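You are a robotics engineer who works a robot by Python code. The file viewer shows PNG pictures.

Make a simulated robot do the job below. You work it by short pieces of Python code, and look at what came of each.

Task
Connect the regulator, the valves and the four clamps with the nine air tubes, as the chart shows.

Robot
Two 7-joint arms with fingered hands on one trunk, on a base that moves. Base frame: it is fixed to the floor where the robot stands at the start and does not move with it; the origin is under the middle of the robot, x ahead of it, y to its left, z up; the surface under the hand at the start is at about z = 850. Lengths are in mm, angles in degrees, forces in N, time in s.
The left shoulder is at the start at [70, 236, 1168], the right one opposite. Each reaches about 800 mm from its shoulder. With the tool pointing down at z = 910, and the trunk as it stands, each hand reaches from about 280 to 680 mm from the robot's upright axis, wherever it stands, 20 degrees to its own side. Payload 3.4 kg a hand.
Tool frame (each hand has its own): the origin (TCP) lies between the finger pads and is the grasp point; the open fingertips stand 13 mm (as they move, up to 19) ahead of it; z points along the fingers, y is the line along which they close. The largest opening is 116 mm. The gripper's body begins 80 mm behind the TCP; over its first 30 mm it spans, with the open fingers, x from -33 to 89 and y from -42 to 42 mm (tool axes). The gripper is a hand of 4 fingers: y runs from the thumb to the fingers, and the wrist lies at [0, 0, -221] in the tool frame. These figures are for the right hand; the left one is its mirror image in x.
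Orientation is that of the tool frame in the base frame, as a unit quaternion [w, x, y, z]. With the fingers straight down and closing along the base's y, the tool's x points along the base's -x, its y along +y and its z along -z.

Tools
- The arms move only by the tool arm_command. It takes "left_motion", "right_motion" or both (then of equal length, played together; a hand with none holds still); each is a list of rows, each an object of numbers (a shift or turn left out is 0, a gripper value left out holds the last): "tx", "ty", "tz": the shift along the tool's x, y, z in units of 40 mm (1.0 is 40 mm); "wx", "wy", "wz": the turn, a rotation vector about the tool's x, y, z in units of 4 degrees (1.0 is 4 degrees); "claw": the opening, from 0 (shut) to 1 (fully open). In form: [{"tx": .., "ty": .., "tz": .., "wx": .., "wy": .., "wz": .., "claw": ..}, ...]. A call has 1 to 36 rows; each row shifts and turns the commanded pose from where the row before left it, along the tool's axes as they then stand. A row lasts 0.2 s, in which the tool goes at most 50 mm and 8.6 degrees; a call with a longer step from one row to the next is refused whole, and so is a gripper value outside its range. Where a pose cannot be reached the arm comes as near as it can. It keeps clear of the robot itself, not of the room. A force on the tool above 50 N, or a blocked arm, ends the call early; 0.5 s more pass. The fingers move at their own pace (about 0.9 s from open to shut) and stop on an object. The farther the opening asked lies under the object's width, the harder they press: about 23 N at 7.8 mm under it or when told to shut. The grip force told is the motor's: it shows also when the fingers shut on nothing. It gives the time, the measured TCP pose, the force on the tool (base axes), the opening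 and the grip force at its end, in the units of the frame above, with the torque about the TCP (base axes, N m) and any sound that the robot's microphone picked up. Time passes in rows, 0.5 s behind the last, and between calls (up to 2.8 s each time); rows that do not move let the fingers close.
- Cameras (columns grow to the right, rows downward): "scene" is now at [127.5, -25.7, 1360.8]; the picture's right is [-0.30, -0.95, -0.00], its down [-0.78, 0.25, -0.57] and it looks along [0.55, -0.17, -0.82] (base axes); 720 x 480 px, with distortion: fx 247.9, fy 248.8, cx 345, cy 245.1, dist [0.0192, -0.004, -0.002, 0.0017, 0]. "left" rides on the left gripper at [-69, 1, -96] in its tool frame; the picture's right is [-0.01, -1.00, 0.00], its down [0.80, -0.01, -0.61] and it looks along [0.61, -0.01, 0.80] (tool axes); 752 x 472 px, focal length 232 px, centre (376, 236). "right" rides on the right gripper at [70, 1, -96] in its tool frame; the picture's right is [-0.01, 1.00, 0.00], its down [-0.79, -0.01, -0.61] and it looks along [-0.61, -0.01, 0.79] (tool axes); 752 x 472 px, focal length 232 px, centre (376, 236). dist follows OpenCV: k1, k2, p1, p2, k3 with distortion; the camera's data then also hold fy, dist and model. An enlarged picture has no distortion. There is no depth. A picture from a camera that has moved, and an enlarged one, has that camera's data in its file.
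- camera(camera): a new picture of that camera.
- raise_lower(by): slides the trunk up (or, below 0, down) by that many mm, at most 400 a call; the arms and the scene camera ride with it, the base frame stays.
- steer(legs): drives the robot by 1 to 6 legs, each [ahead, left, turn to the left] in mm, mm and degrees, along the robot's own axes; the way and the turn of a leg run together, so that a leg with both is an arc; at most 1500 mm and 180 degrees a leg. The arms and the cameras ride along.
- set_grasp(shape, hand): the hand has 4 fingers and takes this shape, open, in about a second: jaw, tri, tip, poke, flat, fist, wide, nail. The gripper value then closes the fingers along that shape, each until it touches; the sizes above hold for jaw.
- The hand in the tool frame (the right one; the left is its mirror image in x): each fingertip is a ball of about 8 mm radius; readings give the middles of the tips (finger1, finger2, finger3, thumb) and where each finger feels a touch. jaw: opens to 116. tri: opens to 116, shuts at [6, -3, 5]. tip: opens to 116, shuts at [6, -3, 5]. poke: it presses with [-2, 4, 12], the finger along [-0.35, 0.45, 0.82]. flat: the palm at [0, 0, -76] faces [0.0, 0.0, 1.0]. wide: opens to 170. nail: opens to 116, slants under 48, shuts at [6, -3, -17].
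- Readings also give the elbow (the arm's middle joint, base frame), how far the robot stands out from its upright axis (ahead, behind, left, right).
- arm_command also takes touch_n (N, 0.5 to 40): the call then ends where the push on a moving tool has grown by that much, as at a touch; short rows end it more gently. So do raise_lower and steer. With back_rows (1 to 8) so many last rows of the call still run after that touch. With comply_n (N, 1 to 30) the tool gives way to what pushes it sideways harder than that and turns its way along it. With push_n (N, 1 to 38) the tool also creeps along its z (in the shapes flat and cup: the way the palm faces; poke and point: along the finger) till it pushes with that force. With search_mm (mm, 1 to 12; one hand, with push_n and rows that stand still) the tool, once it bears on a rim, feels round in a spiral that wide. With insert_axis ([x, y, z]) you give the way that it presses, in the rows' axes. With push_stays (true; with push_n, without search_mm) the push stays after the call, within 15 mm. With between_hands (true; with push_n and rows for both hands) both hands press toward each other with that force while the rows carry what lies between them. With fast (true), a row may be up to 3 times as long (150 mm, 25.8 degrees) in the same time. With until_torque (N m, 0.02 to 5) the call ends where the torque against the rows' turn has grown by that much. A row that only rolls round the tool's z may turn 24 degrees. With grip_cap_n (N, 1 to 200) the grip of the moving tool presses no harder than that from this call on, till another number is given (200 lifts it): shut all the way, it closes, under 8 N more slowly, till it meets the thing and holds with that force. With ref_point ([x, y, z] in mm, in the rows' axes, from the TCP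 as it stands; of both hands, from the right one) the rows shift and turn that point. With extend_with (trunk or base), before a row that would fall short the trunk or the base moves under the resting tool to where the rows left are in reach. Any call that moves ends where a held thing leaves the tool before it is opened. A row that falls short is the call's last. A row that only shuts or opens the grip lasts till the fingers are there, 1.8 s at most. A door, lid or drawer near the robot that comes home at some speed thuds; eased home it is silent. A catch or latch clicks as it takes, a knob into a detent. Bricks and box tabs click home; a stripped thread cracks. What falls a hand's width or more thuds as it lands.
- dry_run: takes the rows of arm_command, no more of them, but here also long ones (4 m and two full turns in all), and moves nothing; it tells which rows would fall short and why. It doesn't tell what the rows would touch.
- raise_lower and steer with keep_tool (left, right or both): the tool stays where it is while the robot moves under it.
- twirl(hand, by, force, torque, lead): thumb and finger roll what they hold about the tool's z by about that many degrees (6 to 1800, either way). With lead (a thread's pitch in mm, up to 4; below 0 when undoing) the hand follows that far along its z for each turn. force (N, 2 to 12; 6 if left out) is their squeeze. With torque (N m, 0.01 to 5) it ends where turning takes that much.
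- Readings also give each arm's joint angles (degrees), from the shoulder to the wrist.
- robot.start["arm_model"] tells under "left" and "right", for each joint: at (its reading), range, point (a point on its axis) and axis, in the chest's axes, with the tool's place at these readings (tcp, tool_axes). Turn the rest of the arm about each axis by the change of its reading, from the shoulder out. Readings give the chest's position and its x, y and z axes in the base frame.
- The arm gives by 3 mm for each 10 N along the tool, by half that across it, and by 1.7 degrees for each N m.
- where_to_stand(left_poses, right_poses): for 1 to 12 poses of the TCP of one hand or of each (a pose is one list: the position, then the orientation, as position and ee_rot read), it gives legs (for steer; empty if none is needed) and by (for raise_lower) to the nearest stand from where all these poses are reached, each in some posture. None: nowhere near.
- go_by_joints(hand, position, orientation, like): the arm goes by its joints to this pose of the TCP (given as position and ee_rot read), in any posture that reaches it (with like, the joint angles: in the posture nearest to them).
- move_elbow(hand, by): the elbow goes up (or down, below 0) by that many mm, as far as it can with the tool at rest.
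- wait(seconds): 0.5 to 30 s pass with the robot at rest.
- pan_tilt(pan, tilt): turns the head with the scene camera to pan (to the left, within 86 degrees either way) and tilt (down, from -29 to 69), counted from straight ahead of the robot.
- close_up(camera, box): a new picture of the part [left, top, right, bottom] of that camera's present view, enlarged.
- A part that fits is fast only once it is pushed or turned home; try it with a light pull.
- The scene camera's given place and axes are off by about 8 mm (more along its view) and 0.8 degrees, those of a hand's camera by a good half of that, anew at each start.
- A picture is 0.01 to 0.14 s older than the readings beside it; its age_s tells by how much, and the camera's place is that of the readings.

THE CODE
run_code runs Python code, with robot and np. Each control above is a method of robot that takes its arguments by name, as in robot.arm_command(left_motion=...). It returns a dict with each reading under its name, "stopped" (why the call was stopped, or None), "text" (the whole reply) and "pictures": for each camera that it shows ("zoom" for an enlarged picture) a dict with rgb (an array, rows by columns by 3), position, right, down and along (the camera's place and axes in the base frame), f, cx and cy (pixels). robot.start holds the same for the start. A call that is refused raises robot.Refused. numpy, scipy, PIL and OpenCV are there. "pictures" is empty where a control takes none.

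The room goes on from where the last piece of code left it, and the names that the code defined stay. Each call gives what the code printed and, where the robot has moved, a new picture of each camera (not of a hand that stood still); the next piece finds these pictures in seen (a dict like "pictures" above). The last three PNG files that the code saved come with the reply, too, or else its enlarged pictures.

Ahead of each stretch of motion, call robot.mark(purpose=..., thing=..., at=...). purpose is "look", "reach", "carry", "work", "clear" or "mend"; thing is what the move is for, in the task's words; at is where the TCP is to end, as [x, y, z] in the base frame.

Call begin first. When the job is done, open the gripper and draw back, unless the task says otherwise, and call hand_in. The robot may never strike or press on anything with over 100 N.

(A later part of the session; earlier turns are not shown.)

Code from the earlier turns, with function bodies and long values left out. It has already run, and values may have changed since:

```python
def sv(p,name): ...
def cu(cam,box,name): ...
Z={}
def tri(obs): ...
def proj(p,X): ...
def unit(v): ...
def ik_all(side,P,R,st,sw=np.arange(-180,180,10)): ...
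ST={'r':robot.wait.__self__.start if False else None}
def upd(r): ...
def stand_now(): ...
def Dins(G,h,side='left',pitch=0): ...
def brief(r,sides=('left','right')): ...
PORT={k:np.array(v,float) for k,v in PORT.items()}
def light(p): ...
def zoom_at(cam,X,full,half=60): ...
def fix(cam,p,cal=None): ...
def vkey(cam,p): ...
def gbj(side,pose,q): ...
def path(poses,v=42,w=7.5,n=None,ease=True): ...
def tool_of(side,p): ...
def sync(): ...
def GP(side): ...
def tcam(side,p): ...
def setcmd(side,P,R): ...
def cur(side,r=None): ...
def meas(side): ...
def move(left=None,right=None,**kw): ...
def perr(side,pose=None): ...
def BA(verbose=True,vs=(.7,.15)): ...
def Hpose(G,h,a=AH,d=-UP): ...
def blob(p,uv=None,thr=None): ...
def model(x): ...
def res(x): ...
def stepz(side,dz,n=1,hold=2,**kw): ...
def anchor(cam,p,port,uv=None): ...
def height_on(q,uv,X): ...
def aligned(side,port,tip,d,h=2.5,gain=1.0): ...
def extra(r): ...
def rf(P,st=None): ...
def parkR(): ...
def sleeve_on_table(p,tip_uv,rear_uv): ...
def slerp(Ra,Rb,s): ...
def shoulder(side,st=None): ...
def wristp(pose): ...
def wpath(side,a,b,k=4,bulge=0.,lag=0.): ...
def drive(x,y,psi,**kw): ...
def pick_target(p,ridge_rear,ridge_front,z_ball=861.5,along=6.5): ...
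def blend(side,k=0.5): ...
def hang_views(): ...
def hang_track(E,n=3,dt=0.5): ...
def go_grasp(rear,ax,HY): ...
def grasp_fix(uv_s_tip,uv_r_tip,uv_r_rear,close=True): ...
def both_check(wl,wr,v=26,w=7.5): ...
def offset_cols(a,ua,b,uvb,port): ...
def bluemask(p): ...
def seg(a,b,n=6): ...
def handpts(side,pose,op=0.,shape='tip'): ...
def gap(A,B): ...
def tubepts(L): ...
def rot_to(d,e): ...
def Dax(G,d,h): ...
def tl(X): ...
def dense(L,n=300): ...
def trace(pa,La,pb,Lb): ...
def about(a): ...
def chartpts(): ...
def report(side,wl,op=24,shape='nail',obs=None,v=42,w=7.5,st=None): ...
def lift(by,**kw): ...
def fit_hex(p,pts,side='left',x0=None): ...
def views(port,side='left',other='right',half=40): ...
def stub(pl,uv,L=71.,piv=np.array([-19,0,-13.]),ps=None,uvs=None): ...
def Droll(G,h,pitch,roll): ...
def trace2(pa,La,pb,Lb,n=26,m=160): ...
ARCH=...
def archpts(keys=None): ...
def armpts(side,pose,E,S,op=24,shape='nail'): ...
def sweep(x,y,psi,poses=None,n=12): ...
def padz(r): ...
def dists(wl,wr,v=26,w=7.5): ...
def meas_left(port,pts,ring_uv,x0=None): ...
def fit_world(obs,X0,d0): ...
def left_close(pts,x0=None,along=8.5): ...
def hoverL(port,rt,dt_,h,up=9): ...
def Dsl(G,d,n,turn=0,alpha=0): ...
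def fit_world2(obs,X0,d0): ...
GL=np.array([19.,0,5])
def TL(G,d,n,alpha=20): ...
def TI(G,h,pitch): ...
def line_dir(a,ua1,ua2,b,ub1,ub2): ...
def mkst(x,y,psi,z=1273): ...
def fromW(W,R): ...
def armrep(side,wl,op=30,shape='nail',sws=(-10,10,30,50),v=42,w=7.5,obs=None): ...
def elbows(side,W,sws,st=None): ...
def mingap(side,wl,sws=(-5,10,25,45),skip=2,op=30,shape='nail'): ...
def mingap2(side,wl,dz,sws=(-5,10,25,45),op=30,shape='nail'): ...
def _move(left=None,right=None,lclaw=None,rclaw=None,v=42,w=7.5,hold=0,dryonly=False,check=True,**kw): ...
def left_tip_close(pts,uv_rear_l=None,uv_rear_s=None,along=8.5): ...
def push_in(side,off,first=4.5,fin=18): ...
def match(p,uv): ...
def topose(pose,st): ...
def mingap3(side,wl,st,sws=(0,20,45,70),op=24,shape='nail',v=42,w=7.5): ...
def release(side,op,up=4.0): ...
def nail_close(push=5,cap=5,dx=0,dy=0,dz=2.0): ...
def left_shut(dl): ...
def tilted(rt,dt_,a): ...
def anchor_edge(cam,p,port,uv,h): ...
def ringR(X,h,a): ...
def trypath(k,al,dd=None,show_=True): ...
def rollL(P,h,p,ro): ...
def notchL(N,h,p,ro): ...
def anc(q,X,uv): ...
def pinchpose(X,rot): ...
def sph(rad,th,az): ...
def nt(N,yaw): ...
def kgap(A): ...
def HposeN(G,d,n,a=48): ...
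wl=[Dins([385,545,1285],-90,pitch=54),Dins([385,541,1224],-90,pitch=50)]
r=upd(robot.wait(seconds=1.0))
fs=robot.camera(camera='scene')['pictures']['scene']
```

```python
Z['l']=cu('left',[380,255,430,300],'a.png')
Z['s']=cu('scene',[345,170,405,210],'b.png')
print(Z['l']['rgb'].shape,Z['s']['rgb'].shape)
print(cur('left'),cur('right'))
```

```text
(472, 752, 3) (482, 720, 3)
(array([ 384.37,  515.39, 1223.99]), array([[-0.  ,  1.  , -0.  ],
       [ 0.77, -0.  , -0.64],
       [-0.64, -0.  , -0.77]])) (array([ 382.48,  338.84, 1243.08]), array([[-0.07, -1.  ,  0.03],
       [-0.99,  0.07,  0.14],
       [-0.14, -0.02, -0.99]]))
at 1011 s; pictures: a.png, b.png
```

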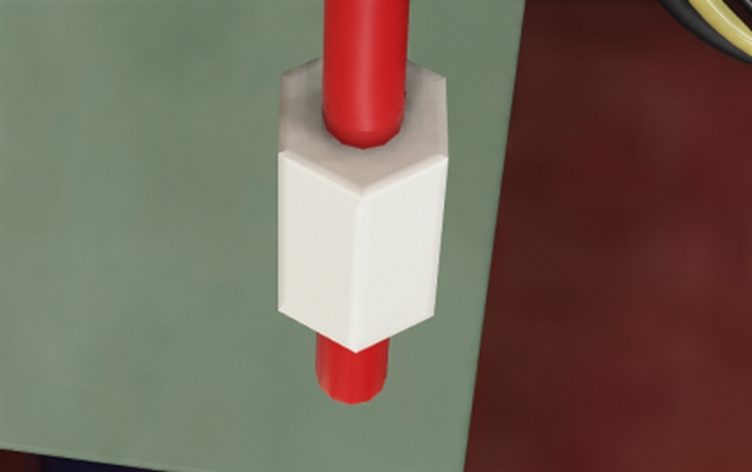

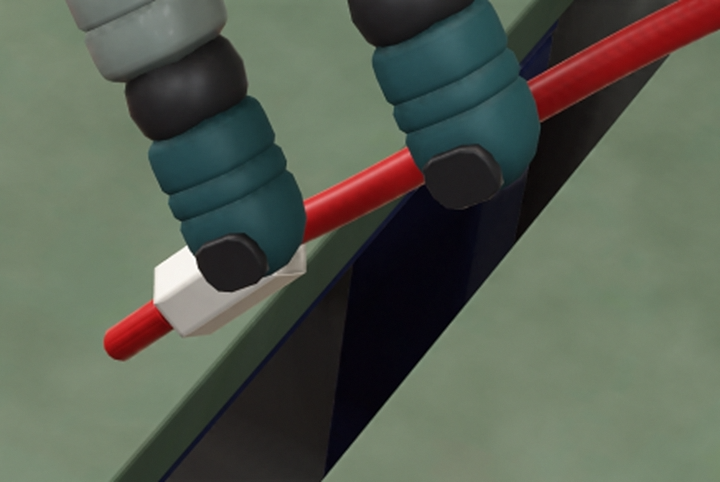

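```python
cl=fix('left',Z['l']);cs=fix('scene',Z['s'])
obsL=[(cl,0,0,361,195),(cl,0,1,448,156),(cl,0,2,445,78),(cl,0,5,279,152),(cl,0,4,280,77),(cl,22,0,355,352),(cl,22,1,434,316),(cl,22,5,279,310)]
X1,d1,c1=fit_world2(obsL,[370,535,1205],[0,0.8,-0.6])
X,d,cs_=fit_world2(obsL+[(cs,37.7,None,113,347)],[370,535,1205],[0,0.8,-0.6])
P,R=cur('left')
print('tool',R.T@(X-P),R.T@d,[ (R.T@c).round(2) for c in cs_])
print(proj(cs,X1+37.7*d1),proj(cs,X+37.7*d),proj(cs,X+22*d),proj(cs,X))
rt,dt_=fit_hex(Z['l'],[o[1:] for o in obsL],x0=[20,-10,5,0,-25,0])
```

```text
rear [ 365.4  539.1 1164.6] dir [-0.08  0.64 -0.76] tilt 40.4 az 97.0 rms 1.0
rear [ 365.3  539.2 1163.9] dir [-0.08  0.64 -0.76] tilt 40.4 az 97.0 rms 1.1
tool [ 56.82 -19.02  30.84] [ 0.98 -0.08  0.17] [array([ 0.18,  0.08, -0.98]), array([ 0.03, -0.82, -0.57]), array([-0.14, -0.9 ,  0.41]), array([-0.18, -0.08,  0.98]), array([-0.03,  0.82,  0.57]), array([ 0.14,  0.9 , -0.41])]
[112.39 342.37] [111.51 346.05] [175.49 303.62] [270.38 240.68]
rear [ 54.8 -19.3  30.7] tip [ 91.8 -22.4  37.2] tip fwd tilt 9.9 side tilt -4.6 rms 1.0
at 1011 s; pictures: none, as the robot has not moved
```

```python
blend('left',0.9)
c0=cs_[0]
Tg=TL(X+8.5*d,d,-c0,24)
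print(Tg[0],Tg[1].round(2),'pitch',np.degrees(np.arcsin(-Tg[1][2,2])))
P,R=cur('left')
mid=(P+0.6*(Tg[0]-P)-Tg[1][:,2]*6,slerp(R,Tg[1],0.6))
move(left=[mid,Tg],lclaw=[(0,80),(0.45,30)],v=18,w=4,dryonly=True)
print(np.linalg.norm(wristp(Tg)-shoulder('left')))
both_check([mid,Tg],[cur('right')])
print(ST['r']['left_joint angles'])
```

```text
[ 365.9   529.78 1170.18] [[-0.04  0.99 -0.11]
 [ 0.9  -0.01 -0.44]
 [-0.44 -0.11 -0.89]] pitch 63.195416200428305
5 rows; every row is in reach
475.0908171097891
ends apart max 241 hands apart min 119
[83.1, 32.5, -56.8, 81.7, 110.5, -92.1, 43.6]
at 1011 s; pictures: scene
```

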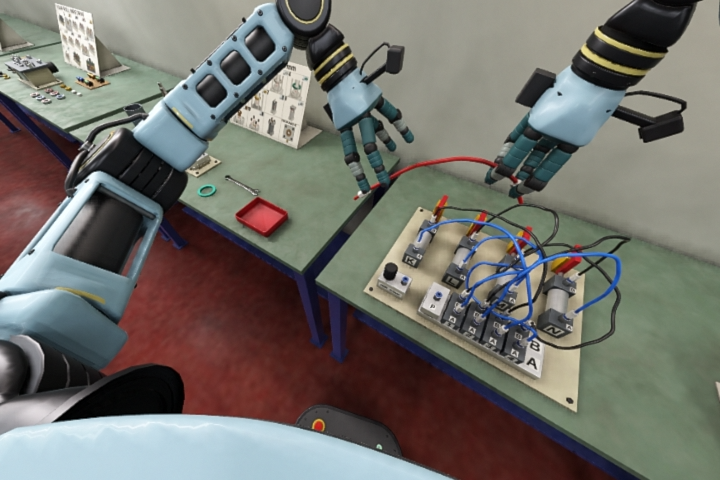

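```python
robot.mark(purpose='reach',thing='free end of the red tube',at=[float(v) for v in Tg[0].round()])
r=move(left=[mid,Tg],lclaw=[(0,80),(0.45,30)],v=18,w=4)
brief(r)
Z['l']=cu('left',[346,220,416,290],'a.png')
```

```text
t 1012.1 stopped: None | base [-104.6, 382.0, 9.8] chest z 1273.1
  left [366.1, 529.8, 1168.4] F [-0.5, 0.4, 0.1] w 31.5 gf 0.1 q [ 85.  32. -66.  82. 107. -98.  46.] E [ 149.  781. 1265.]
  right [383.5, 338.1, 1241.6] F [0.4, 0.4, 0.1] w 8.4 gf 23.1 q [ 108.   37.  -79.   93.  107. -102. -107.] E [ 246.   52. 1348.]
  > right_touch: [[18.5, 6.4, 2.9], -, -, [17.0, -8.3, 4.6]]
  > left joints allow a turn about the tool's z of: [220.0, -130.0]
  > stops so far: 1, the hardest at 51 N
at 1012 s; pictures: scene, left, a.png
```

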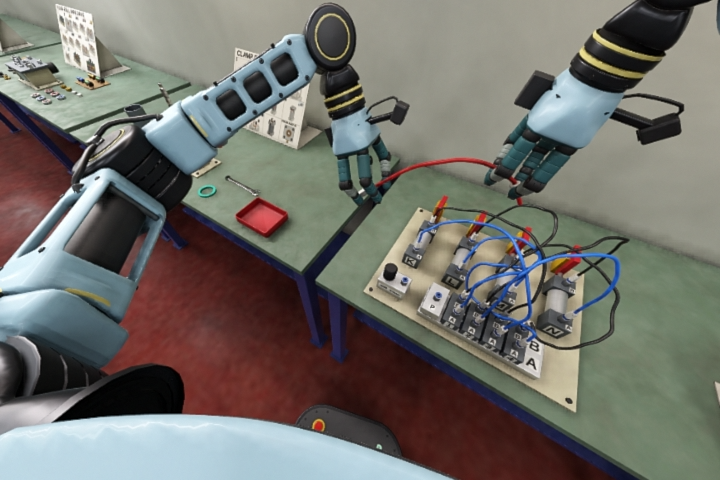

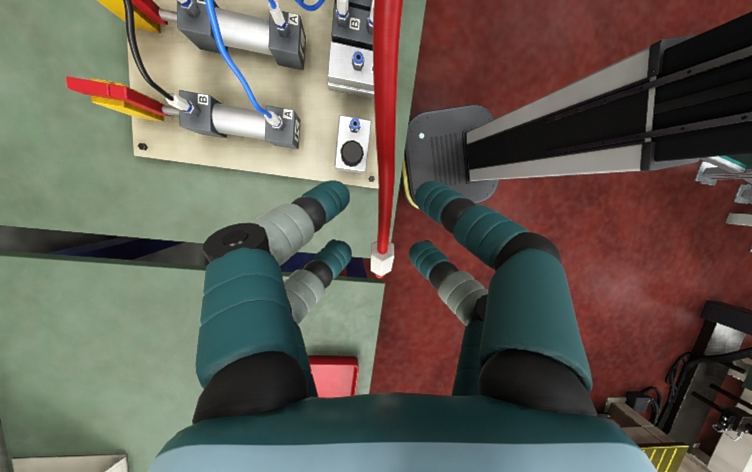

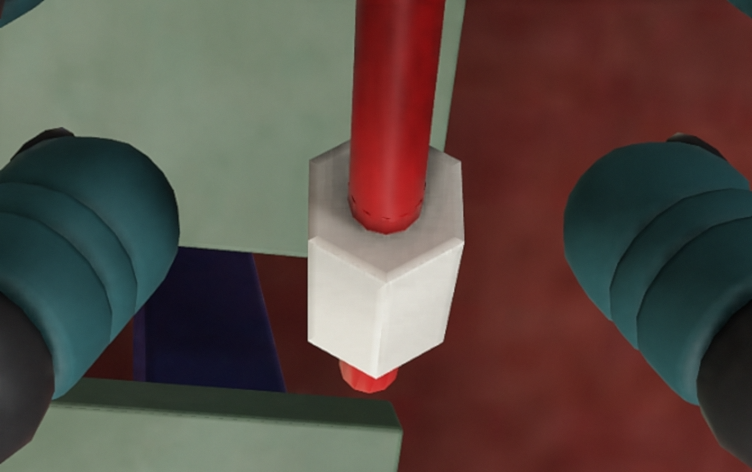

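```python
pts=[(0,0,384,279),(0,1,464,242),(0,2,461,161),(0,5,308,240),(0,4,309,160),(22,0,376,378),(22,1,444,342),(22,5,307,341)]
rt,dt_=fit_hex(Z['l'],pts,x0=[11,0,1,0,-25,0]);q=rt+8.5*dt_;dl=q-np.array([18.8,-0.3,4.8]);print(q,dl)
P,R=tool_of('left',Z['l']);print(R.T@(X+8.5*d-P))
```

```text
rear [ 8.9 -0.6 -3.2] tip [43.6 -0.7 11.7] tip fwd tilt 23.3 side tilt -0.0 rms 1.1
[16.76 -0.64  0.11] [-2.04 -0.34 -4.69]
[18.82 -0.36  3.15]
at 1012 s; pictures: none, as the robot has not moved
```

```python
Z['s']=cu('scene',[335,172,395,212],'b.png')
cs=fix('scene',Z['s']);P,R=tool_of('left',Z['l'])
for s in (0,22,37.7): print(s,proj(cs,P+R@(rt+s*dt_)),proj(cs,X+s*d))
for t in ([19,8+15.7,5],[19,-8-15.7,5],[-19,8+15.7,5],[-19,-8-15.7,5]): print(t,proj(cs,P+R@np.array(t)))
```

```text
0 [394.01 210.26] [388.25 227.92]
22 [297.97 272.68] [293.92 290.2 ]
37.7 [233.21 314.76] [230.31 332.19]
[19, 23.7, 5] [409.79 189.13]
[19, -23.7, 5] [295.31 339.33]
[-19, 23.7, 5] [625.73 161.5 ]
[-19, -23.7, 5] [520.84 316.96]
at 1012 s; pictures: b.png
```

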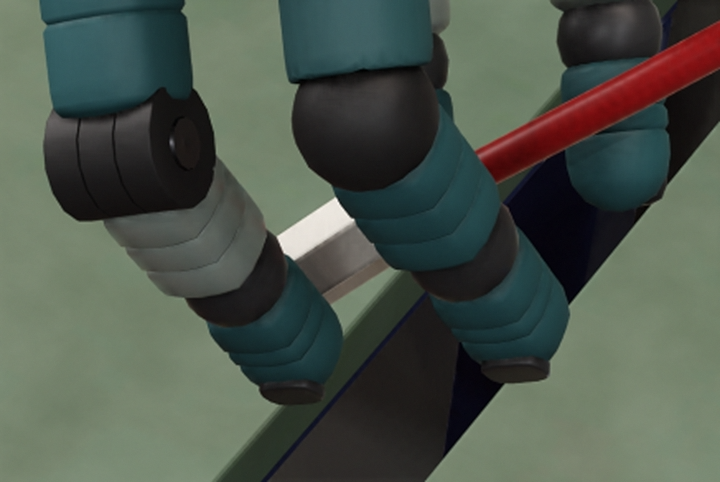

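```python
left_shut(dl)
brief(ST['r'])
```

```text
6.4 [None, [18.6, 5.4, 5.4], [18.0, -8.7, 6.6], None]
23.6 [None, [18.2, 4.6, 6.1], [18.5, -9.5, 6.7], None]
t 1015.4 stopped: None | base [-104.6, 382.0, 9.8] chest z 1273.1
  left [366.7, 530.7, 1173.3] F [-0.1, -0.5, 0.3] w 1.2 gf 23.6 q [ 86.  31. -65.  82. 107. -98.  46.] E [ 148.  783. 1265.]
  right [383.3, 338.0, 1241.7] F [-0.1, 0.2, -0.2] w 8.4 gf 23.0 q [ 108.   37.  -79.   93.  107. -102. -107.] E [ 246.   52. 1348.]
  > left_touch: [-, [18.2, 4.6, 6.1], [18.5, -9.5, 6.7], -]
  > right_touch: [[19.1, 5.6, 2.8], -, -, [16.8, -7.5, 5.5]]
  > left joints allow a turn about the tool's z of: [220.0, -130.0]
  > stops so far: 1, the hardest at 51 N
at 1016 s; pictures: scene, left, a.png
```

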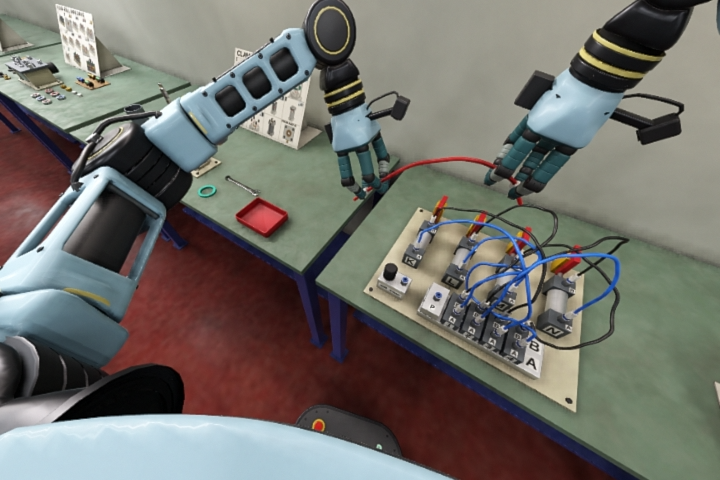

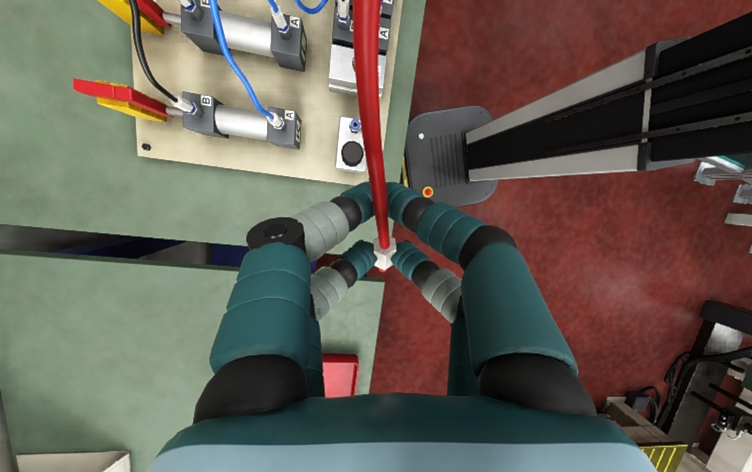

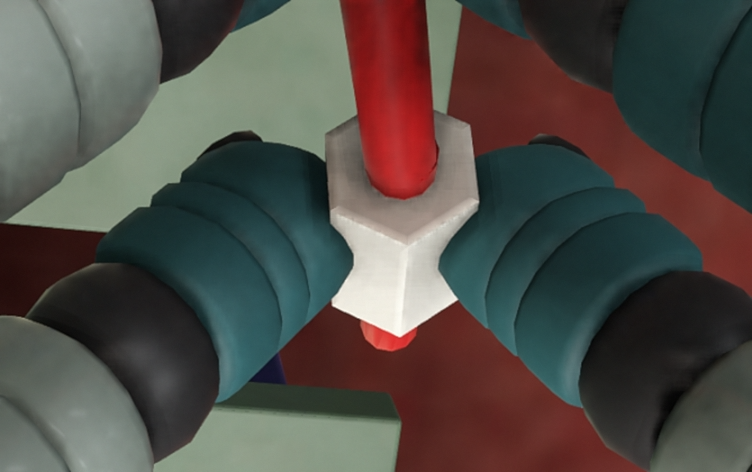

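```python
pts=[(0,0,406,243),(0,1,479,205),(0,2,470,124),(0,5,331,211),(0,4,326,132),(22,0,400,338),(22,5,332,306)]
rtL,dtL=fit_hex(Z['l'],pts,x0=[11,0,1,0,-25,0])
blend('left',0.9);blend('right',0.9)
HR=Hpose(PORT['R']+[0,0,42],42)
WL=TI([412,538,1005],-50,26)
Pr,Rr=cur('right');Pl,Rl=cur('left')
print('right pinch',Pr+Rr@np.array([19,0,5]),'left pinch',Pl+Rl@GL)
wr=[Hpose([372,385,1120],60,d=unit([0,-0.2,-1])),Hpose(PORT['R']+[0,0,75],42),HR]
wl=[TI([395,545,1090],-68,42),TI([410,540,1025],-52,28),WL]
both_check(wl,wr)
st=stand_now()
mingap3('left',[cur('left')]+wl,st,shape='tip',op=10)
mingap3('right',[cur('right')]+wr,st,shape='tip',op=10)
print('knob',min(kgap(handpts('right',p,12)) for p in path([cur('right')]+wr)),kgap(handpts('right',Hpose(PORT['R']+[0,0,14],42),24)),min(kgap(handpts('left',p,12)) for p in path([cur('left')]+wl)))
move(left=wl,right=wr,v=30,dryonly=True)
```

```text
rear [10.3 -2.1  2.4] tip [44.6 -2.9 18.1] tip fwd tilt 24.7 side tilt -1.1 rms 1.3
right pinch [ 382.12  320.03 1234.18] left pinch [ 365.31  545.5  1160.72]
ends apart max 242 hands apart min 64
10 rows; chart [767. 767. 767. 767.] loops [120. 120. 120. 120.] wall 537 wrist 394 477
11 rows; chart [450. 377. 312. 287.] loops [42. 42. 42. 42.] wall 514 wrist 320 443
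knob 19.331532715821815 8.41505280390993 74.79524126817678
11 rows; every row is in reach
at 1016 s; pictures: scene
```

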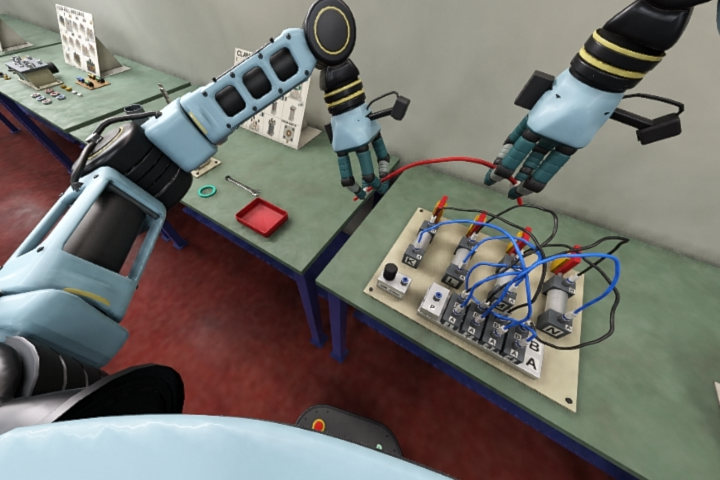

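```python
import linecache,re
ks=[k for k in linecache.cache if not k.startswith('/')]
print(len(ks),ks[-3:])
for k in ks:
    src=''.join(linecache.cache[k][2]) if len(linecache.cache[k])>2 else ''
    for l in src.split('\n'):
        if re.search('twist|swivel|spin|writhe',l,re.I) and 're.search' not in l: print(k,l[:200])
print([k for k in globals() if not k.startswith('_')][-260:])
```

```text
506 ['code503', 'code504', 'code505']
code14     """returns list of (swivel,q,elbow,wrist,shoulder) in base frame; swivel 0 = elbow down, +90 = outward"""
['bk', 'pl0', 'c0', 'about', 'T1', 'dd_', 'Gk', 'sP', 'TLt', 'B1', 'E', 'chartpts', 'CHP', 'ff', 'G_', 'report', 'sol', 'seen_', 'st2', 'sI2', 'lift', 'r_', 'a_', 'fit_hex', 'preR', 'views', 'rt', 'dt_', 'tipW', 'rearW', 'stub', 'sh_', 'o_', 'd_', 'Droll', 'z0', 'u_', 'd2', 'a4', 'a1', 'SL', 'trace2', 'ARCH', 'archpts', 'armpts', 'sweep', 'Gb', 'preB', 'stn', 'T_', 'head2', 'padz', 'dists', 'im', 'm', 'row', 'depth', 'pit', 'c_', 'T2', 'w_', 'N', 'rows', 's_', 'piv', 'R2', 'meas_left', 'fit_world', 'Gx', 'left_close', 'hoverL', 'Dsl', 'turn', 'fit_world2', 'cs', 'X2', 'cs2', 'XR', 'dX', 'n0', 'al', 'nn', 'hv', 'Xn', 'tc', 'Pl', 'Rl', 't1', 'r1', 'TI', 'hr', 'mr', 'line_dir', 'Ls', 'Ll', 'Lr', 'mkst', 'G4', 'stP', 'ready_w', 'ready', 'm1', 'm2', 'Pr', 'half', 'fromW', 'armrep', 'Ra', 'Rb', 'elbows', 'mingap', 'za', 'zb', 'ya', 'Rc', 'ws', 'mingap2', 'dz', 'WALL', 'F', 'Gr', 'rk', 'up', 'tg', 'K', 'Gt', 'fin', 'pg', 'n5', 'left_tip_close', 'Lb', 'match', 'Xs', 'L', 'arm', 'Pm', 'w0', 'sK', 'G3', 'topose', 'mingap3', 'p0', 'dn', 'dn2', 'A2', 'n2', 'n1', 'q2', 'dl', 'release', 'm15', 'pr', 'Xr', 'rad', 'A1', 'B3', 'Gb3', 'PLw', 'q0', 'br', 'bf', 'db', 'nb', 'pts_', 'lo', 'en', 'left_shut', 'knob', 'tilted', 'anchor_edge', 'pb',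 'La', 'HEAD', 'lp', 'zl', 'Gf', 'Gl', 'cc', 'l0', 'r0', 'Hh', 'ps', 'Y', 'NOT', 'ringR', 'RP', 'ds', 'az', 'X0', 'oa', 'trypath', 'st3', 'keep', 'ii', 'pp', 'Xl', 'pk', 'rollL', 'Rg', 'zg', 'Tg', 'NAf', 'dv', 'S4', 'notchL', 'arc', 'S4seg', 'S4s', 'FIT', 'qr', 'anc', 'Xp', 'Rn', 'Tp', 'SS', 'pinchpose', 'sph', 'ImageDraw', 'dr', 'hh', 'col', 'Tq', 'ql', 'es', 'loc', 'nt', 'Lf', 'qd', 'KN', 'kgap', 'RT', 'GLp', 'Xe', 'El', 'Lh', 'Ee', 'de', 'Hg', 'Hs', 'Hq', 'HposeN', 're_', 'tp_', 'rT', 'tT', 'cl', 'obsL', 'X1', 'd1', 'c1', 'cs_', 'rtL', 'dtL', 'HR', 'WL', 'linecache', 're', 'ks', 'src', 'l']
at 1016 s; pictures: none, as the robot has not moved
```

```python
print('1A',np.round(ARCH['1A'][::max(1,len(ARCH['1A'])//14)]))
print('1B',np.round(ARCH['1B'][::max(1,len(ARCH['1B'])//14)]))
st=stand_now();print(st)
RT=np.array([PORT['R']+[0,0,z] for z in range(0,90,8)]);RT=(RT,np.r_[[7]*4,[3]*(len(RT)-4)])
PT=(RT[0]-PORT['R']+PORT['P'],RT[1])
for h in (20,0,-15,-25,-35,-45,-55,-65):
    Hh=Hpose(PORT['P']+[0,0,14],h,48);A=handpts('right',Hh,12,'tip');Ao=handpts('right',Hh,22,'tip')
    sol=[o for o in ik_all('right',*Hh,st,np.array([0,20,45,70,95])) if o[1][5]<0]
    print('right h',h,'knob',round(kgap(Ao)),'R tube',round(gap(A,RT)),round(gap(Ao,RT)),{k:(round(gap(A,archpts([k]))),round(gap(Ao,archpts([k])))) for k in ('1A','1B','3A')},'W',round(np.linalg.norm(wristp(Hh)-shoulder('right'))),[(int(o[0]),o[1][4:].round().astype(int).tolist()) for o in sol])
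for h in (-105,-97,-90,-80,-70,-60,-45,-20,0,20,40):
    Hh=TI(PORT['R']+[0,0,14],h,27);A=handpts('left',Hh,12,'tip');Ao=handpts('left',Hh,22,'tip')
    sol=[o for o in ik_all('left',*Hh,st,np.array([0,20,45,70,95])) if o[1][5]<0]
    print('left h',h,'knob',round(kgap(A)),round(kgap(Ao)),'P tube',round(gap(Ao,PT)),'W',round(np.linalg.norm(wristp(Hh)-shoulder('left'))),[(int(o[0]),o[1][4:].round().astype(int).tolist()) for o in sol])
```

```text
1A [[ 339.  284.  946.]
 [ 331.  283. 1004.]
 [ 337.  276. 1030.]
 [ 342.  262. 1047.]
 [ 350.  247. 1056.]
 [ 358.  231. 1063.]
 [ 374.  214. 1063.]
 [ 394.  200. 1065.]
 [ 422.  193. 1065.]
 [ 456.  193. 1057.]
 [ 489.  201. 1048.]
 [ 503.  220. 1044.]
 [ 508.  240. 1037.]
 [ 506.  261. 1028.]
 [ 495.  280. 1020.]
 [ 484.  289.  999.]
 [ 470.  295.  976.]
 [ 461.  298.  947.]]
1B [[ 382.  278.  946.]
 [ 383.  270.  986.]
 [ 393.  257. 1005.]
 [ 407.  243. 1020.]
 [ 420.  231. 1035.]
 [ 434.  220. 1049.]
 [ 448.  206. 1060.]
 [ 464.  192. 1069.]
 [ 483.  182. 1079.]
 [ 504.  180. 1091.]
 [ 525.  186. 1101.]
 [ 553.  198. 1093.]
 [ 562.  218. 1085.]
 [ 593.  232. 1053.]
 [ 587.  252. 1039.]
 [ 582.  265. 1016.]
 [ 576.  276.  987.]
 [ 574.  283.  950.]]
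(-102.0, 379.4, 9.8, 1273.1)
right h 20 knob 75 R tube 34 32 {'1A': (-10, -10), '1B': (8, 5), '3A': (64, 64)} W 301 [(0, [-6, -77, -82]), (20, [1, -78, -65]), (45, [8, -76, -43]), (70, [15, -72, -21]), (95, [20, -65, 1])]
right h 0 knob 67 R tube 26 23 {'1A': (-9, -10), '1B': (15, 14), '3A': (79, 77)} W 318 [(0, [-24, -84, -57]), (20, [-15, -90, -41]), (45, [-1, -92, -20]), (70, [13, -90, 1]), (95, [26, -83, 20])]
right h -15 knob 56 R tube 27 24 {'1A': (1, -1), '1B': (20, 16), '3A': (82, 81)} W 341 [(0, [-34, -92, -42]), (20, [-21, -100, -27]), (45, [-3, -104, -7]), (70, [17, -102, 14]), (95, [33, -93, 33])]
right h -25 knob 52 R tube 21 17 {'1A': (-1, -4), '1B': (19, 15), '3A': (76, 74)} W 360 [(0, [-39, -98, -33]), (20, [-24, -107, -19]), (45, [-2, -111, 1]), (70, [20, -108, 22]), (95, [39, -98, 40])]
right h -35 knob 50 R tube 17 14 {'1A': (-1, -3), '1B': (17, 14), '3A': (71, 68)} W 381 [(0, [-43, -104, -25]), (20, [-26, -113, -12]), (70, [24, -113, 30]), (95, [45, -102, 47])]
right h -45 knob 51 R tube 15 13 {'1A': (4, 2), '1B': (16, 15), '3A': (67, 64)} W 403 [(0, [-45, -109, -17]), (95, [51, -106, 53])]
right h -55 knob 54 R tube 10 10 {'1A': (10, 8), '1B': (18, 18), '3A': (64, 61)} W 426 [(0, [-46, -115, -10]), (95, [56, -108, 59])]
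right h -65 knob 43 R tube 0 0 {'1A': (12, 9), '1B': (21, 23), '3A': (64, 61)} W 447 [(95, [62, -110, 64])]
left h -105 knob 9 12 P tube 54 W 538 [(0, [63, -102, -3]), (20, [81, -94, -1]), (45, [104, -83, -1]), (70, [127, -73, -6]), (95, [153, -66, -15])]
left h -97 knob 13 16 P tube 57 W 514 [(0, [64, -97, 4]), (20, [81, -87, 7]), (45, [102, -75, 7]), (70, [126, -63, 1]), (95, [153, -54, -10])]
left h -90 knob 9 12 P tube 57 W 493 [(0, [63, -93, 10]), (20, [79, -82, 13]), (45, [100, -67, 13]), (70, [123, -54, 7]), (95, [153, -44, -7])]
left h -80 knob 2 5 P tube 53 W 463 [(0, [61, -85, 17]), (20, [75, -73, 22]), (45, [94, -57, 24]), (70, [116, -41, 18]), (95, [152, -30, -1])]
left h -70 knob -4 -2 P tube 50 W 435 [(0, [57, -76, 25]), (20, [69, -64, 32]), (45, [84, -47, 37]), (70, [104, -30, 35]), (95, [146, -15, 8])]
left h -60 knob -6 -6 P tube 48 W 410 [(0, [51, -67, 33]), (20, [60, -55, 43]), (45, [69, -38, 54]), (70, [76, -21, 65]), (95, [59, -3, 100])]
left h -45 knob -9 -9 P tube 47 W 381 [(0, [36, -53, 51]), (20, [37, -44, 68]), (45, [33, -33, 93]), (70, [16, -24, 131])]
left h -20 knob -7 -9 P tube 42 W 368 [(0, [-11, -45, 102]), (20, [-14, -48, 123]), (45, [-14, -53, 148]), (70, [-12, -58, 172]), (95, [-9, -61, -166])]
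left h 0 knob 2 -2 P tube 26 W 391 [(0, [-42, -58, 136]), (20, [-35, -68, 150]), (45, [-24, -78, 167]), (95, [3, -85, -156])]
left h 20 knob 7 3 P tube 13 W 437 [(0, [-57, -77, 156]), (20, [-44, -87, 165]), (70, [-4, -102, -164]), (95, [17, -100, -147])]
left h 40 knob 11 9 P tube 6 W 495 [(0, [-63, -93, 171]), (45, [-22, -110, -170]), (70, [4, -112, -155]), (95, [30, -108, -140])]
at 1016 s; pictures: none, as the robot has not moved
```

```python
Z['s']=cu('scene',[370,220,520,320],'a.png')
Z['r']=cu('right',[300,0,480,113],'b.png')
Z['l']=cu('left',[240,0,440,125],'c.png')
```

```text
at 1016 s; pictures: a.png, b.png, c.png
```

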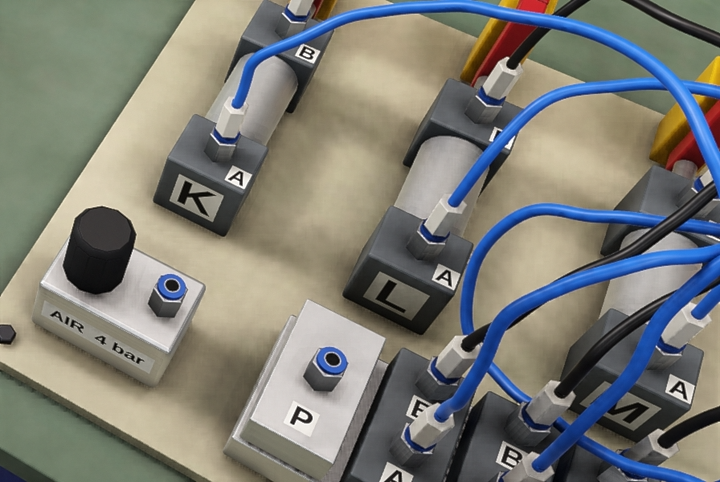

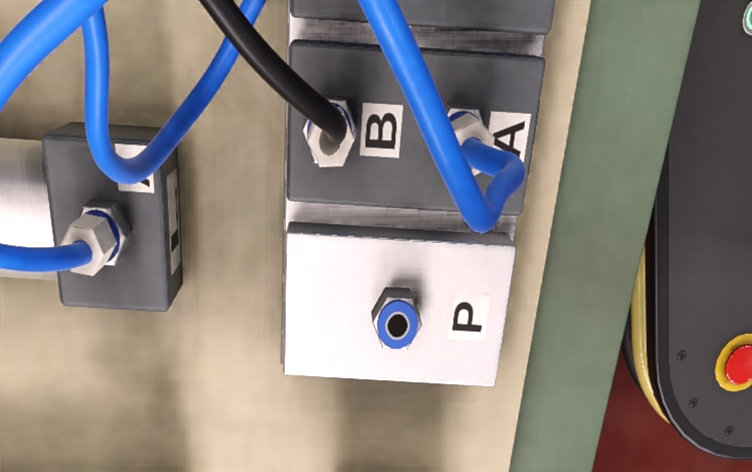

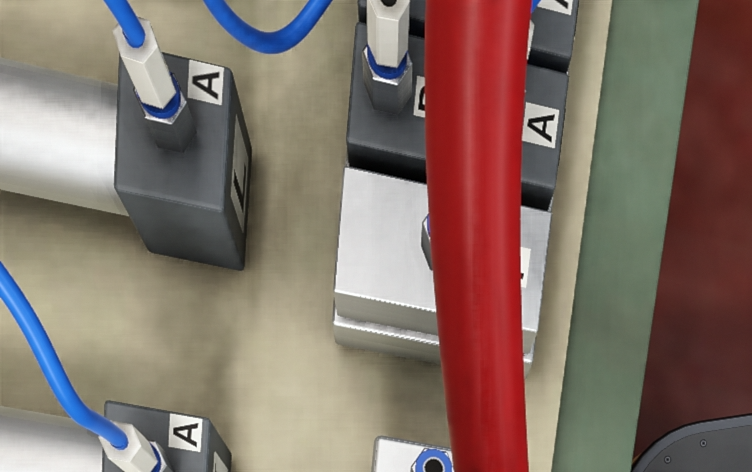

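```python
HL=hoverL('R',rtL,dtL,-97,up=11)
print(HL[0],'pitch',np.degrees(np.arcsin(-HL[1][2,2])))
WR=Hpose([322,322,1040],8)
wl=[TI([368,465,1075],-97,42),(HL[0]+[0,4,28],HL[1]),HL]
wr=[Hpose([345,318,1150],48,d=unit([0,-0.2,-1])),Hpose([324,321,1068],12),WR]
both_check(wl,wr)
mingap3('left',[cur('left')]+wl,st,shape='tip',op=10)
mingap3('right',[cur('right')]+wr,st,shape='tip',op=10)
print('knob',min(kgap(handpts('left',p,12)) for p in path([cur('left')]+wl,10)))
a,b=[cur('left')]+wl,[cur('right')]+wr;N=max(len(path(x,30,6.5))-1 for x in (a,b))
for p,q in zip(path(a,30,6.5,n=N),path(b,30,6.5,n=N)):
    gl=p[0]+p[1]@GL;gr=q[0]+q[1]@np.array([19,0,5.]);print(gl.round(),gr.round(),round(np.linalg.norm(gl-gr)),round(gap(handpts('left',p,12),handpts('right',q,12))))
move(left=wl,right=wr,v=30,w=6.5,dryonly=True)
```

```text
[369.23 413.38 984.12] pitch 24.66621610531323
ends apart max 242 hands apart min 76
9 rows; chart [646. 646. 646. 646.] loops [49. 49. 49. 49.] wall 539 wrist 463 508
14 rows; chart [450. 371. 298. 276.] loops [24. 24. 24. 24.] wall 514 wrist 229 443
knob 22.05706372632663
[ 365.  545. 1161.] [ 382.  320. 1234.] 238 131
[ 366.  538. 1155.] [ 379.  320. 1228.] 231 128
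[ 366.  525. 1143.] [ 373.  319. 1217.] 219 123
[ 366.  512. 1131.] [ 367.  318. 1206.] 208 119
[ 367.  500. 1119.] [ 361.  318. 1194.] 198 113
[ 367.  489. 1106.] [ 356.  318. 1182.] 188 106
[ 367.  478. 1092.] [ 352.  318. 1170.] 178 100
[ 368.  467. 1078.] [ 347.  318. 1157.] 170 95
[ 368.  457. 1064.] [ 343.  318. 1144.] 163 91
[ 369.  448. 1050.] [ 339.  318. 1133.] 157 88
[ 369.  439. 1035.] [ 335.  318. 1121.] 152 87
[ 370.  431. 1020.] [ 331.  319. 1108.] 148 85
[ 370.  424. 1004.] [ 328.  319. 1094.] 145 82
[370. 420. 988.] [ 325.  320. 1077.] 141 78
[370. 417. 972.] [ 323.  322. 1053.] 134 71
[370. 417. 965.] [ 322.  322. 1040.] 130 67
15 rows; right hand would fall short: row 12, 13 (row 12: joint 4 at its end (1 is at the shoulder); short by 6.0 mm and 2.0 degrees; another posture of the arm reaches the last pose; with extend_with the robot looks for a place from which the rows are in reach)
at 1016 s; pictures: scene
```

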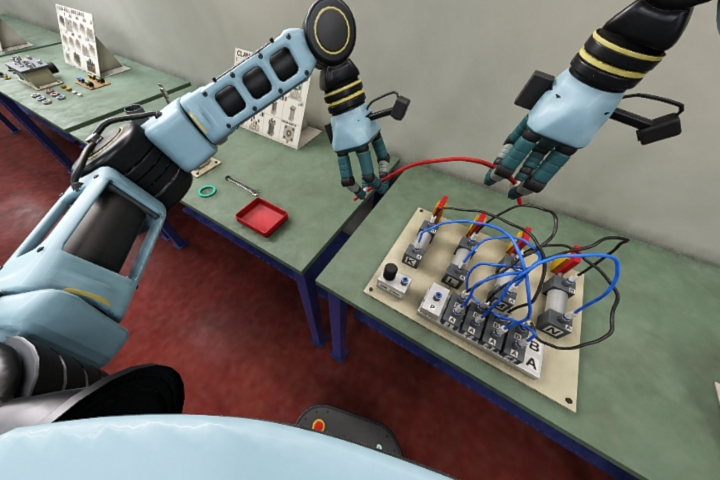

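```python
WR=Hpose([357,329,1020],-8)
wr=[Hpose([385,322,1140],46,d=unit([0,-0.2,-1])),Hpose([362,327,1052],2),WR]
both_check(wl,wr)
mingap3('right',[cur('right')]+wr,st,shape='tip',op=6)
a,b=[cur('left')]+wl,[cur('right')]+wr;N=max(len(path(x,30,6.5))-1 for x in (a,b))
for p,q in zip(path(a,30,6.5,n=N),path(b,30,6.5,n=N)):
    gl=p[0]+p[1]@GL;gr=q[0]+q[1]@np.array([19,0,5.]);print(gl.round(),gr.round(),round(np.linalg.norm(gl-gr)),round(gap(handpts('left',p,12),handpts('right',q,12))),{k:round(gap(handpts('right',q,8),archpts([k]))) for k in ('1A','3A','3B')},round(np.linalg.norm(wristp(q)-shoulder('right'))))
move(left=wl,right=wr,v=30,w=6.5,dryonly=True)
print(np.round(ARCH['3A']))
```

```text
ends apart max 242 hands apart min 54
16 rows; chart [450. 372. 302. 280.] loops [15. 15. 15. 15.] wall 514 wrist 273 443
[ 365.  545. 1161.] [ 382.  320. 1234.] 238 131 {'1A': 181, '3A': 128, '3B': 200} 443
[ 365.  539. 1155.] [ 383.  320. 1227.] 231 127 {'1A': 175, '3A': 121, '3B': 194} 433
[ 366.  528. 1145.] [ 385.  320. 1214.] 220 121 {'1A': 164, '3A': 108, '3B': 184} 416
[ 366.  516. 1135.] [ 385.  320. 1201.] 208 115 {'1A': 153, '3A': 96, '3B': 174} 397
[ 366.  506. 1124.] [ 386.  320. 1189.] 197 109 {'1A': 142, '3A': 84, '3B': 165} 378
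[ 367.  495. 1113.] [ 386.  320. 1176.] 187 101 {'1A': 132, '3A': 72, '3B': 157} 359
[ 367.  485. 1101.] [ 386.  321. 1163.] 176 93 {'1A': 123, '3A': 60, '3B': 149} 340
[ 368.  476. 1090.] [ 385.  322. 1150.] 166 87 {'1A': 113, '3A': 49, '3B': 142} 322
[ 368.  467. 1077.] [ 385.  322. 1137.] 157 81 {'1A': 102, '3A': 38, '3B': 133} 306
[ 368.  458. 1065.] [ 383.  322. 1125.] 149 77 {'1A': 93, '3A': 31, '3B': 127} 296
[ 368.  450. 1052.] [ 380.  323. 1114.] 142 73 {'1A': 83, '3A': 27, '3B': 123} 288
[ 369.  442. 1040.] [ 376.  323. 1103.] 135 70 {'1A': 73, '3A': 27, '3B': 121} 281
[ 369.  435. 1027.] [ 372.  324. 1091.] 128 65 {'1A': 62, '3A': 21, '3B': 122} 276
[ 370.  428. 1013.] [ 368.  325. 1079.] 122 60 {'1A': 51, '3A': 16, '3B': 121} 273
[370. 423. 999.] [ 365.  326. 1065.] 117 55 {'1A': 39, '3A': 18, '3B': 119} 273
[370. 419. 985.] [ 362.  327. 1050.] 113 50 {'1A': 27, '3A': 26, '3B': 119} 278
[370. 417. 971.] [ 358.  328. 1030.] 107 43 {'1A': 18, '3A': 34, '3B': 118} 289
[370. 417. 965.] [ 357.  329. 1020.] 104 40 {'1A': 15, '3A': 39, '3B': 118} 296
17 rows; every row is in reach
[[ 328.  194.  945.]
 [ 330.  191.  969.]
 [ 328.  186.  998.]
 [ 330.  186. 1017.]
 [ 336.  190. 1029.]
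 [ 339.  198. 1040.]
 [ 344.  205. 1050.]
 [ 351.  211. 1059.]
 [ 361.  218. 1068.]
 [ 385.  245. 1090.]
 [ 410.  285. 1100.]
 [ 435.  330. 1090.]
 [ 455.  375. 1055.]
 [ 470.  405. 1000.]
 [ 476.  416.  950.]]
at 1016 s; pictures: scene
```

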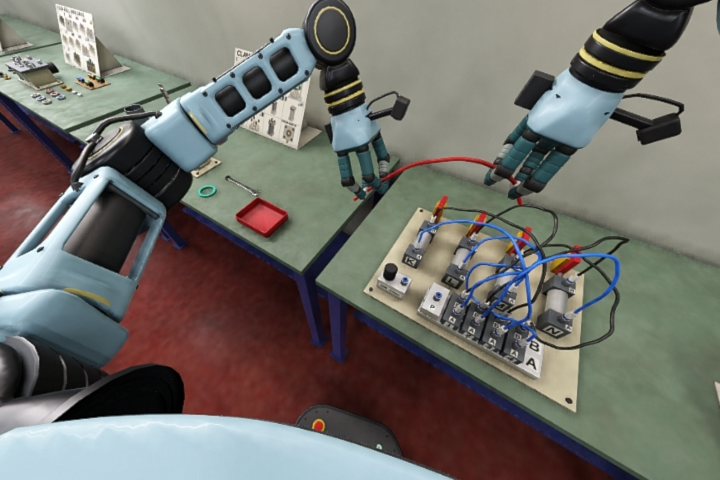

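```python
WR=Hpose([352,328,1022],-5)
wr=[Hpose([368,324,1140],48,d=unit([0,-0.2,-1])),Hpose([354,327,1052],6),WR]
a,b=[cur('left')]+wl,[cur('right')]+wr;N=max(len(path(x,30,6.5))-1 for x in (a,b))
print([(round(gap(handpts('right',q,8),archpts())),round(np.linalg.norm(wristp(q)-shoulder('right')))) for q in path(b,30,6.5,n=N)])
robot.mark(purpose='carry',thing='red tube to regulator port R',at=[float(v) for v in HL[0].round()])
r=move(left=wl,right=wr,v=26,w=6,touch_n=None) if False else move(left=wl,right=wr,v=26,w=6)
brief(r)
Z['l']=cu('left',[346,230,416,310],'a.png')
```

```text
[(128, 443), (121, 432), (109, 411), (97, 391), (86, 370), (75, 349), (65, 328), (55, 308), (47, 292), (42, 282), (40, 273), (36, 267), (30, 263), (27, 261), (28, 263), (26, 268), (17, 280), (14, 286)]
t 1019.7 stopped: None | base [-104.6, 382.0, 9.8] chest z 1272.9
  left [367.7, 411.6, 986.6] F [-0.4, 0.3, 0.1] w 0.0 gf 20.0 q [ 48.  22. -58.  70. 114. -70.   6.] E [ 117.  736. 1110.]
  right [362.5, 327.9, 1040.2] F [0.7, 0.0, 0.4] w 8.4 gf 22.8 q [ 81.  41. -97. 133.  37. -98.  16.] E [ 251.   37. 1237.]
  > right_touch: [[19.3, 4.8, 2.6], -, -, [18.4, -7.2, 4.0]]
  > left joints allow a turn about the tool's z of: [180.0, -180.0]
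  > right joints allow a turn about the tool's z of: [230.0, -220.0]
  > stops so far: 1, the hardest at 51 N
at 1020 s; pictures: scene, right, left, a.png
```

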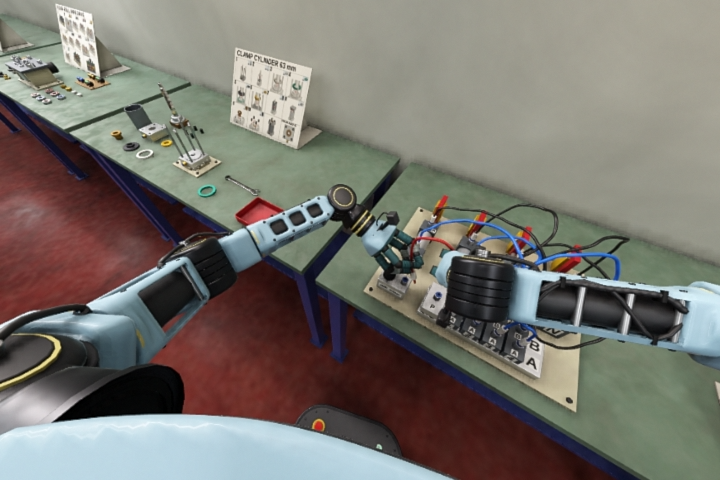

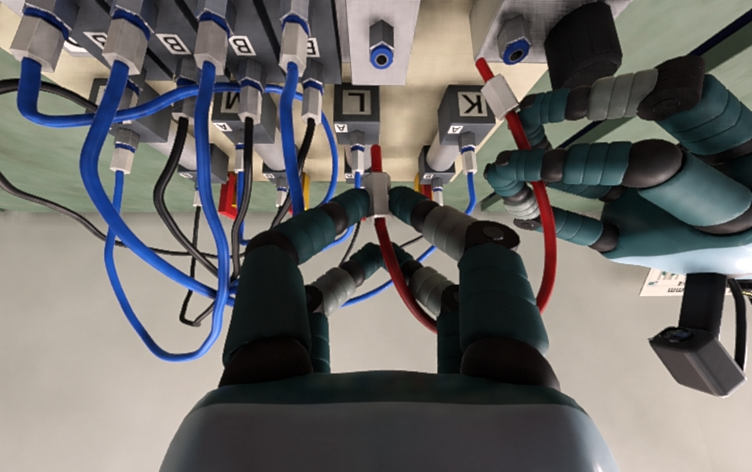

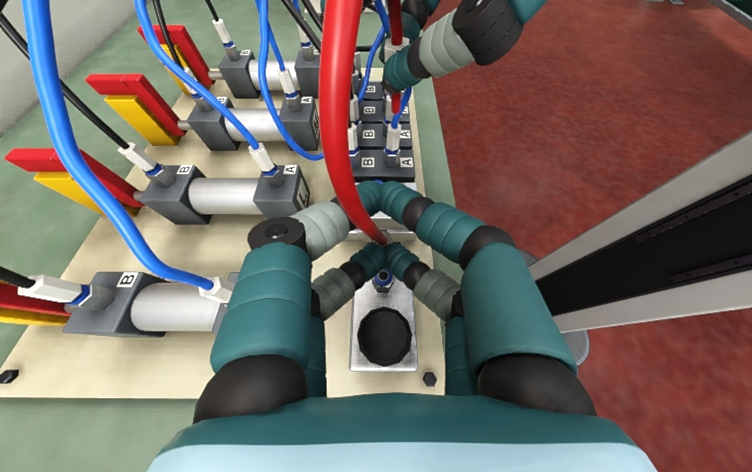

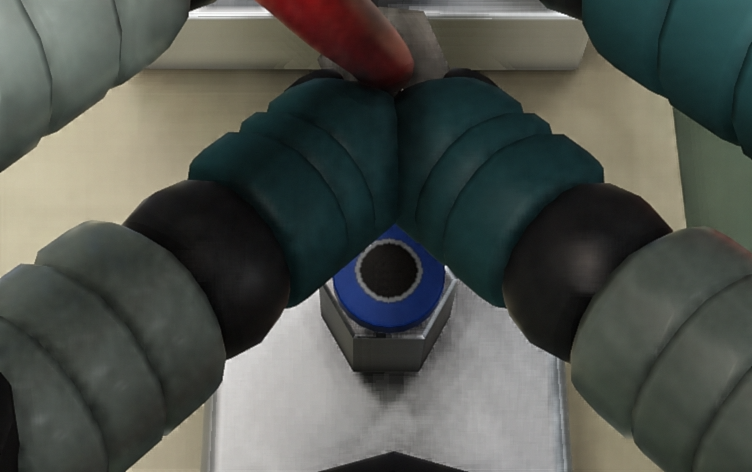

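```python
Z['r']=cu('right',[440,30,640,155],'a.png')
Z['s']=cu('scene',[370,215,470,295],'b.png')
Z['r2']=cu('right',[316,100,446,230],'c.png')
print(extra(ST['r']))
```

```text
['stops so far: 1, the hardest at 51 N']
at 1024 s; pictures: a.png, b.png, c.png
```

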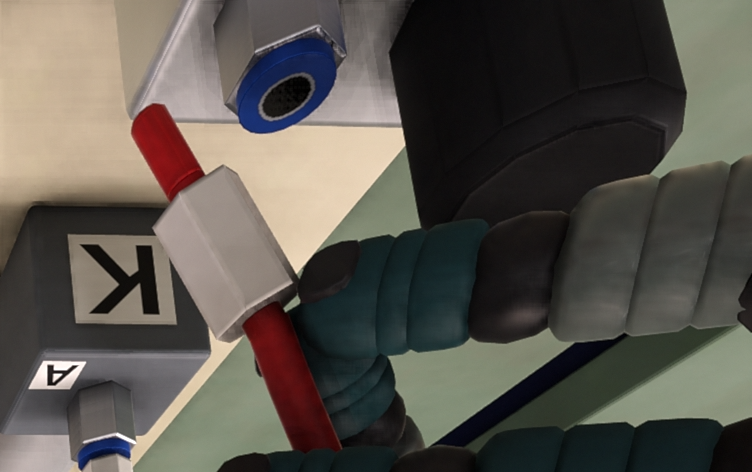

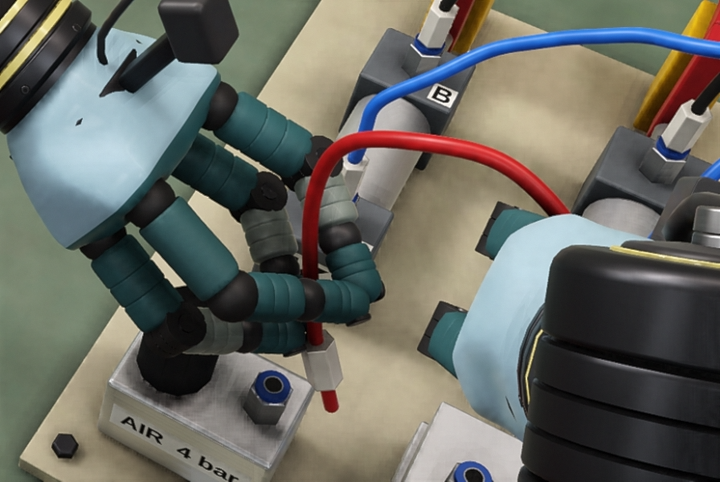

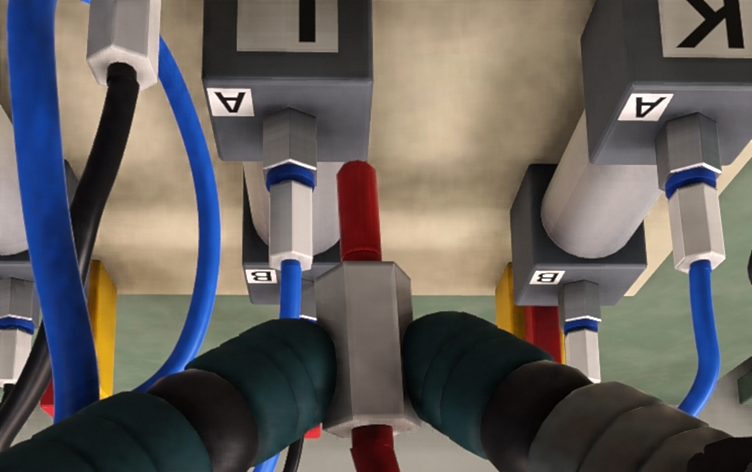

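```python
cr=anc(fix('right',Z['r']),PORT['R'],(288,95));cs=anc(fix('scene',Z['s']),PORT['R'],(272,385))
tipX,e=tri([(cr,147,115),(cs,332,407)]);rearX,e2=tri([(cr,262,315),(cs,317,343)]);print(tipX,e,rearX,e2,np.linalg.norm(tipX-rearX),unit(tipX-rearX))
P,R=meas('left');print('in left tool',R.T@(rearX-P),R.T@unit(tipX-rearX))
fr=fix('right',seen['right']);fl=fix('left',seen['left'])
Ls=dense([(317,343),(312,270),(312,215),(322,172),(345,147),(385,138),(450,146),(505,166),(540,193),(565,215)],200)
Lr=[(530,160),(542,195),(549,230),(549,270),(542,303)]
for uv in Lr:
    best=min((tri([(fr,*uv),(cs,*q)]) for q in Ls),key=lambda o:o[1][0]);print(uv,best[0].round(),best[1])
Ll=dense([(384,240),(360,218),(343,185),(336,140),(338,80),(345,0)],200)
for q in [(312,215),(322,172),(345,147),(385,138),(450,146)]:
    best=min((tri([(fl,*uv),(cs,*q)]) for uv in Ll),key=lambda o:o[1][0]);print(q,best[0].round(),best[1])
```

```text
shift [-1.1  0.8 -0.6]
shift [ 0.2 -0.1  0.1]
[363.98 390.97 930.75] [0.54, 0.54] [366.39 406.1  966.83] [0.13, 0.13] 39.19727613335132 [-0.06 -0.39 -0.92]
in left tool [15.64 -0.96 13.32] [ 0.67 -0.03  0.74]
(530, 160) [373. 416. 995.] [0.05, 0.05]
(542, 195) [ 377.  422. 1015.] [0.05, 0.05]
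(549, 230) [ 382.  426. 1035.] [0.02, 0.02]
(549, 270) [ 384.  424. 1059.] [0.02, 0.02]
(542, 303) [ 378.  414. 1076.] [0.03, 0.03]
(312, 215) [ 380.  425. 1024.] [0.05, 0.05]
(322, 172) [ 383.  427. 1046.] [0.01, 0.01]
(345, 147) [ 380.  423. 1065.] [0.0, 0.0]
(385, 138) [ 378.  412. 1075.] [1.68, 1.68]
(450, 146) [ 381.  392. 1073.] [6.16, 6.16]
at 1024 s; pictures: none, as the robot has not moved
```

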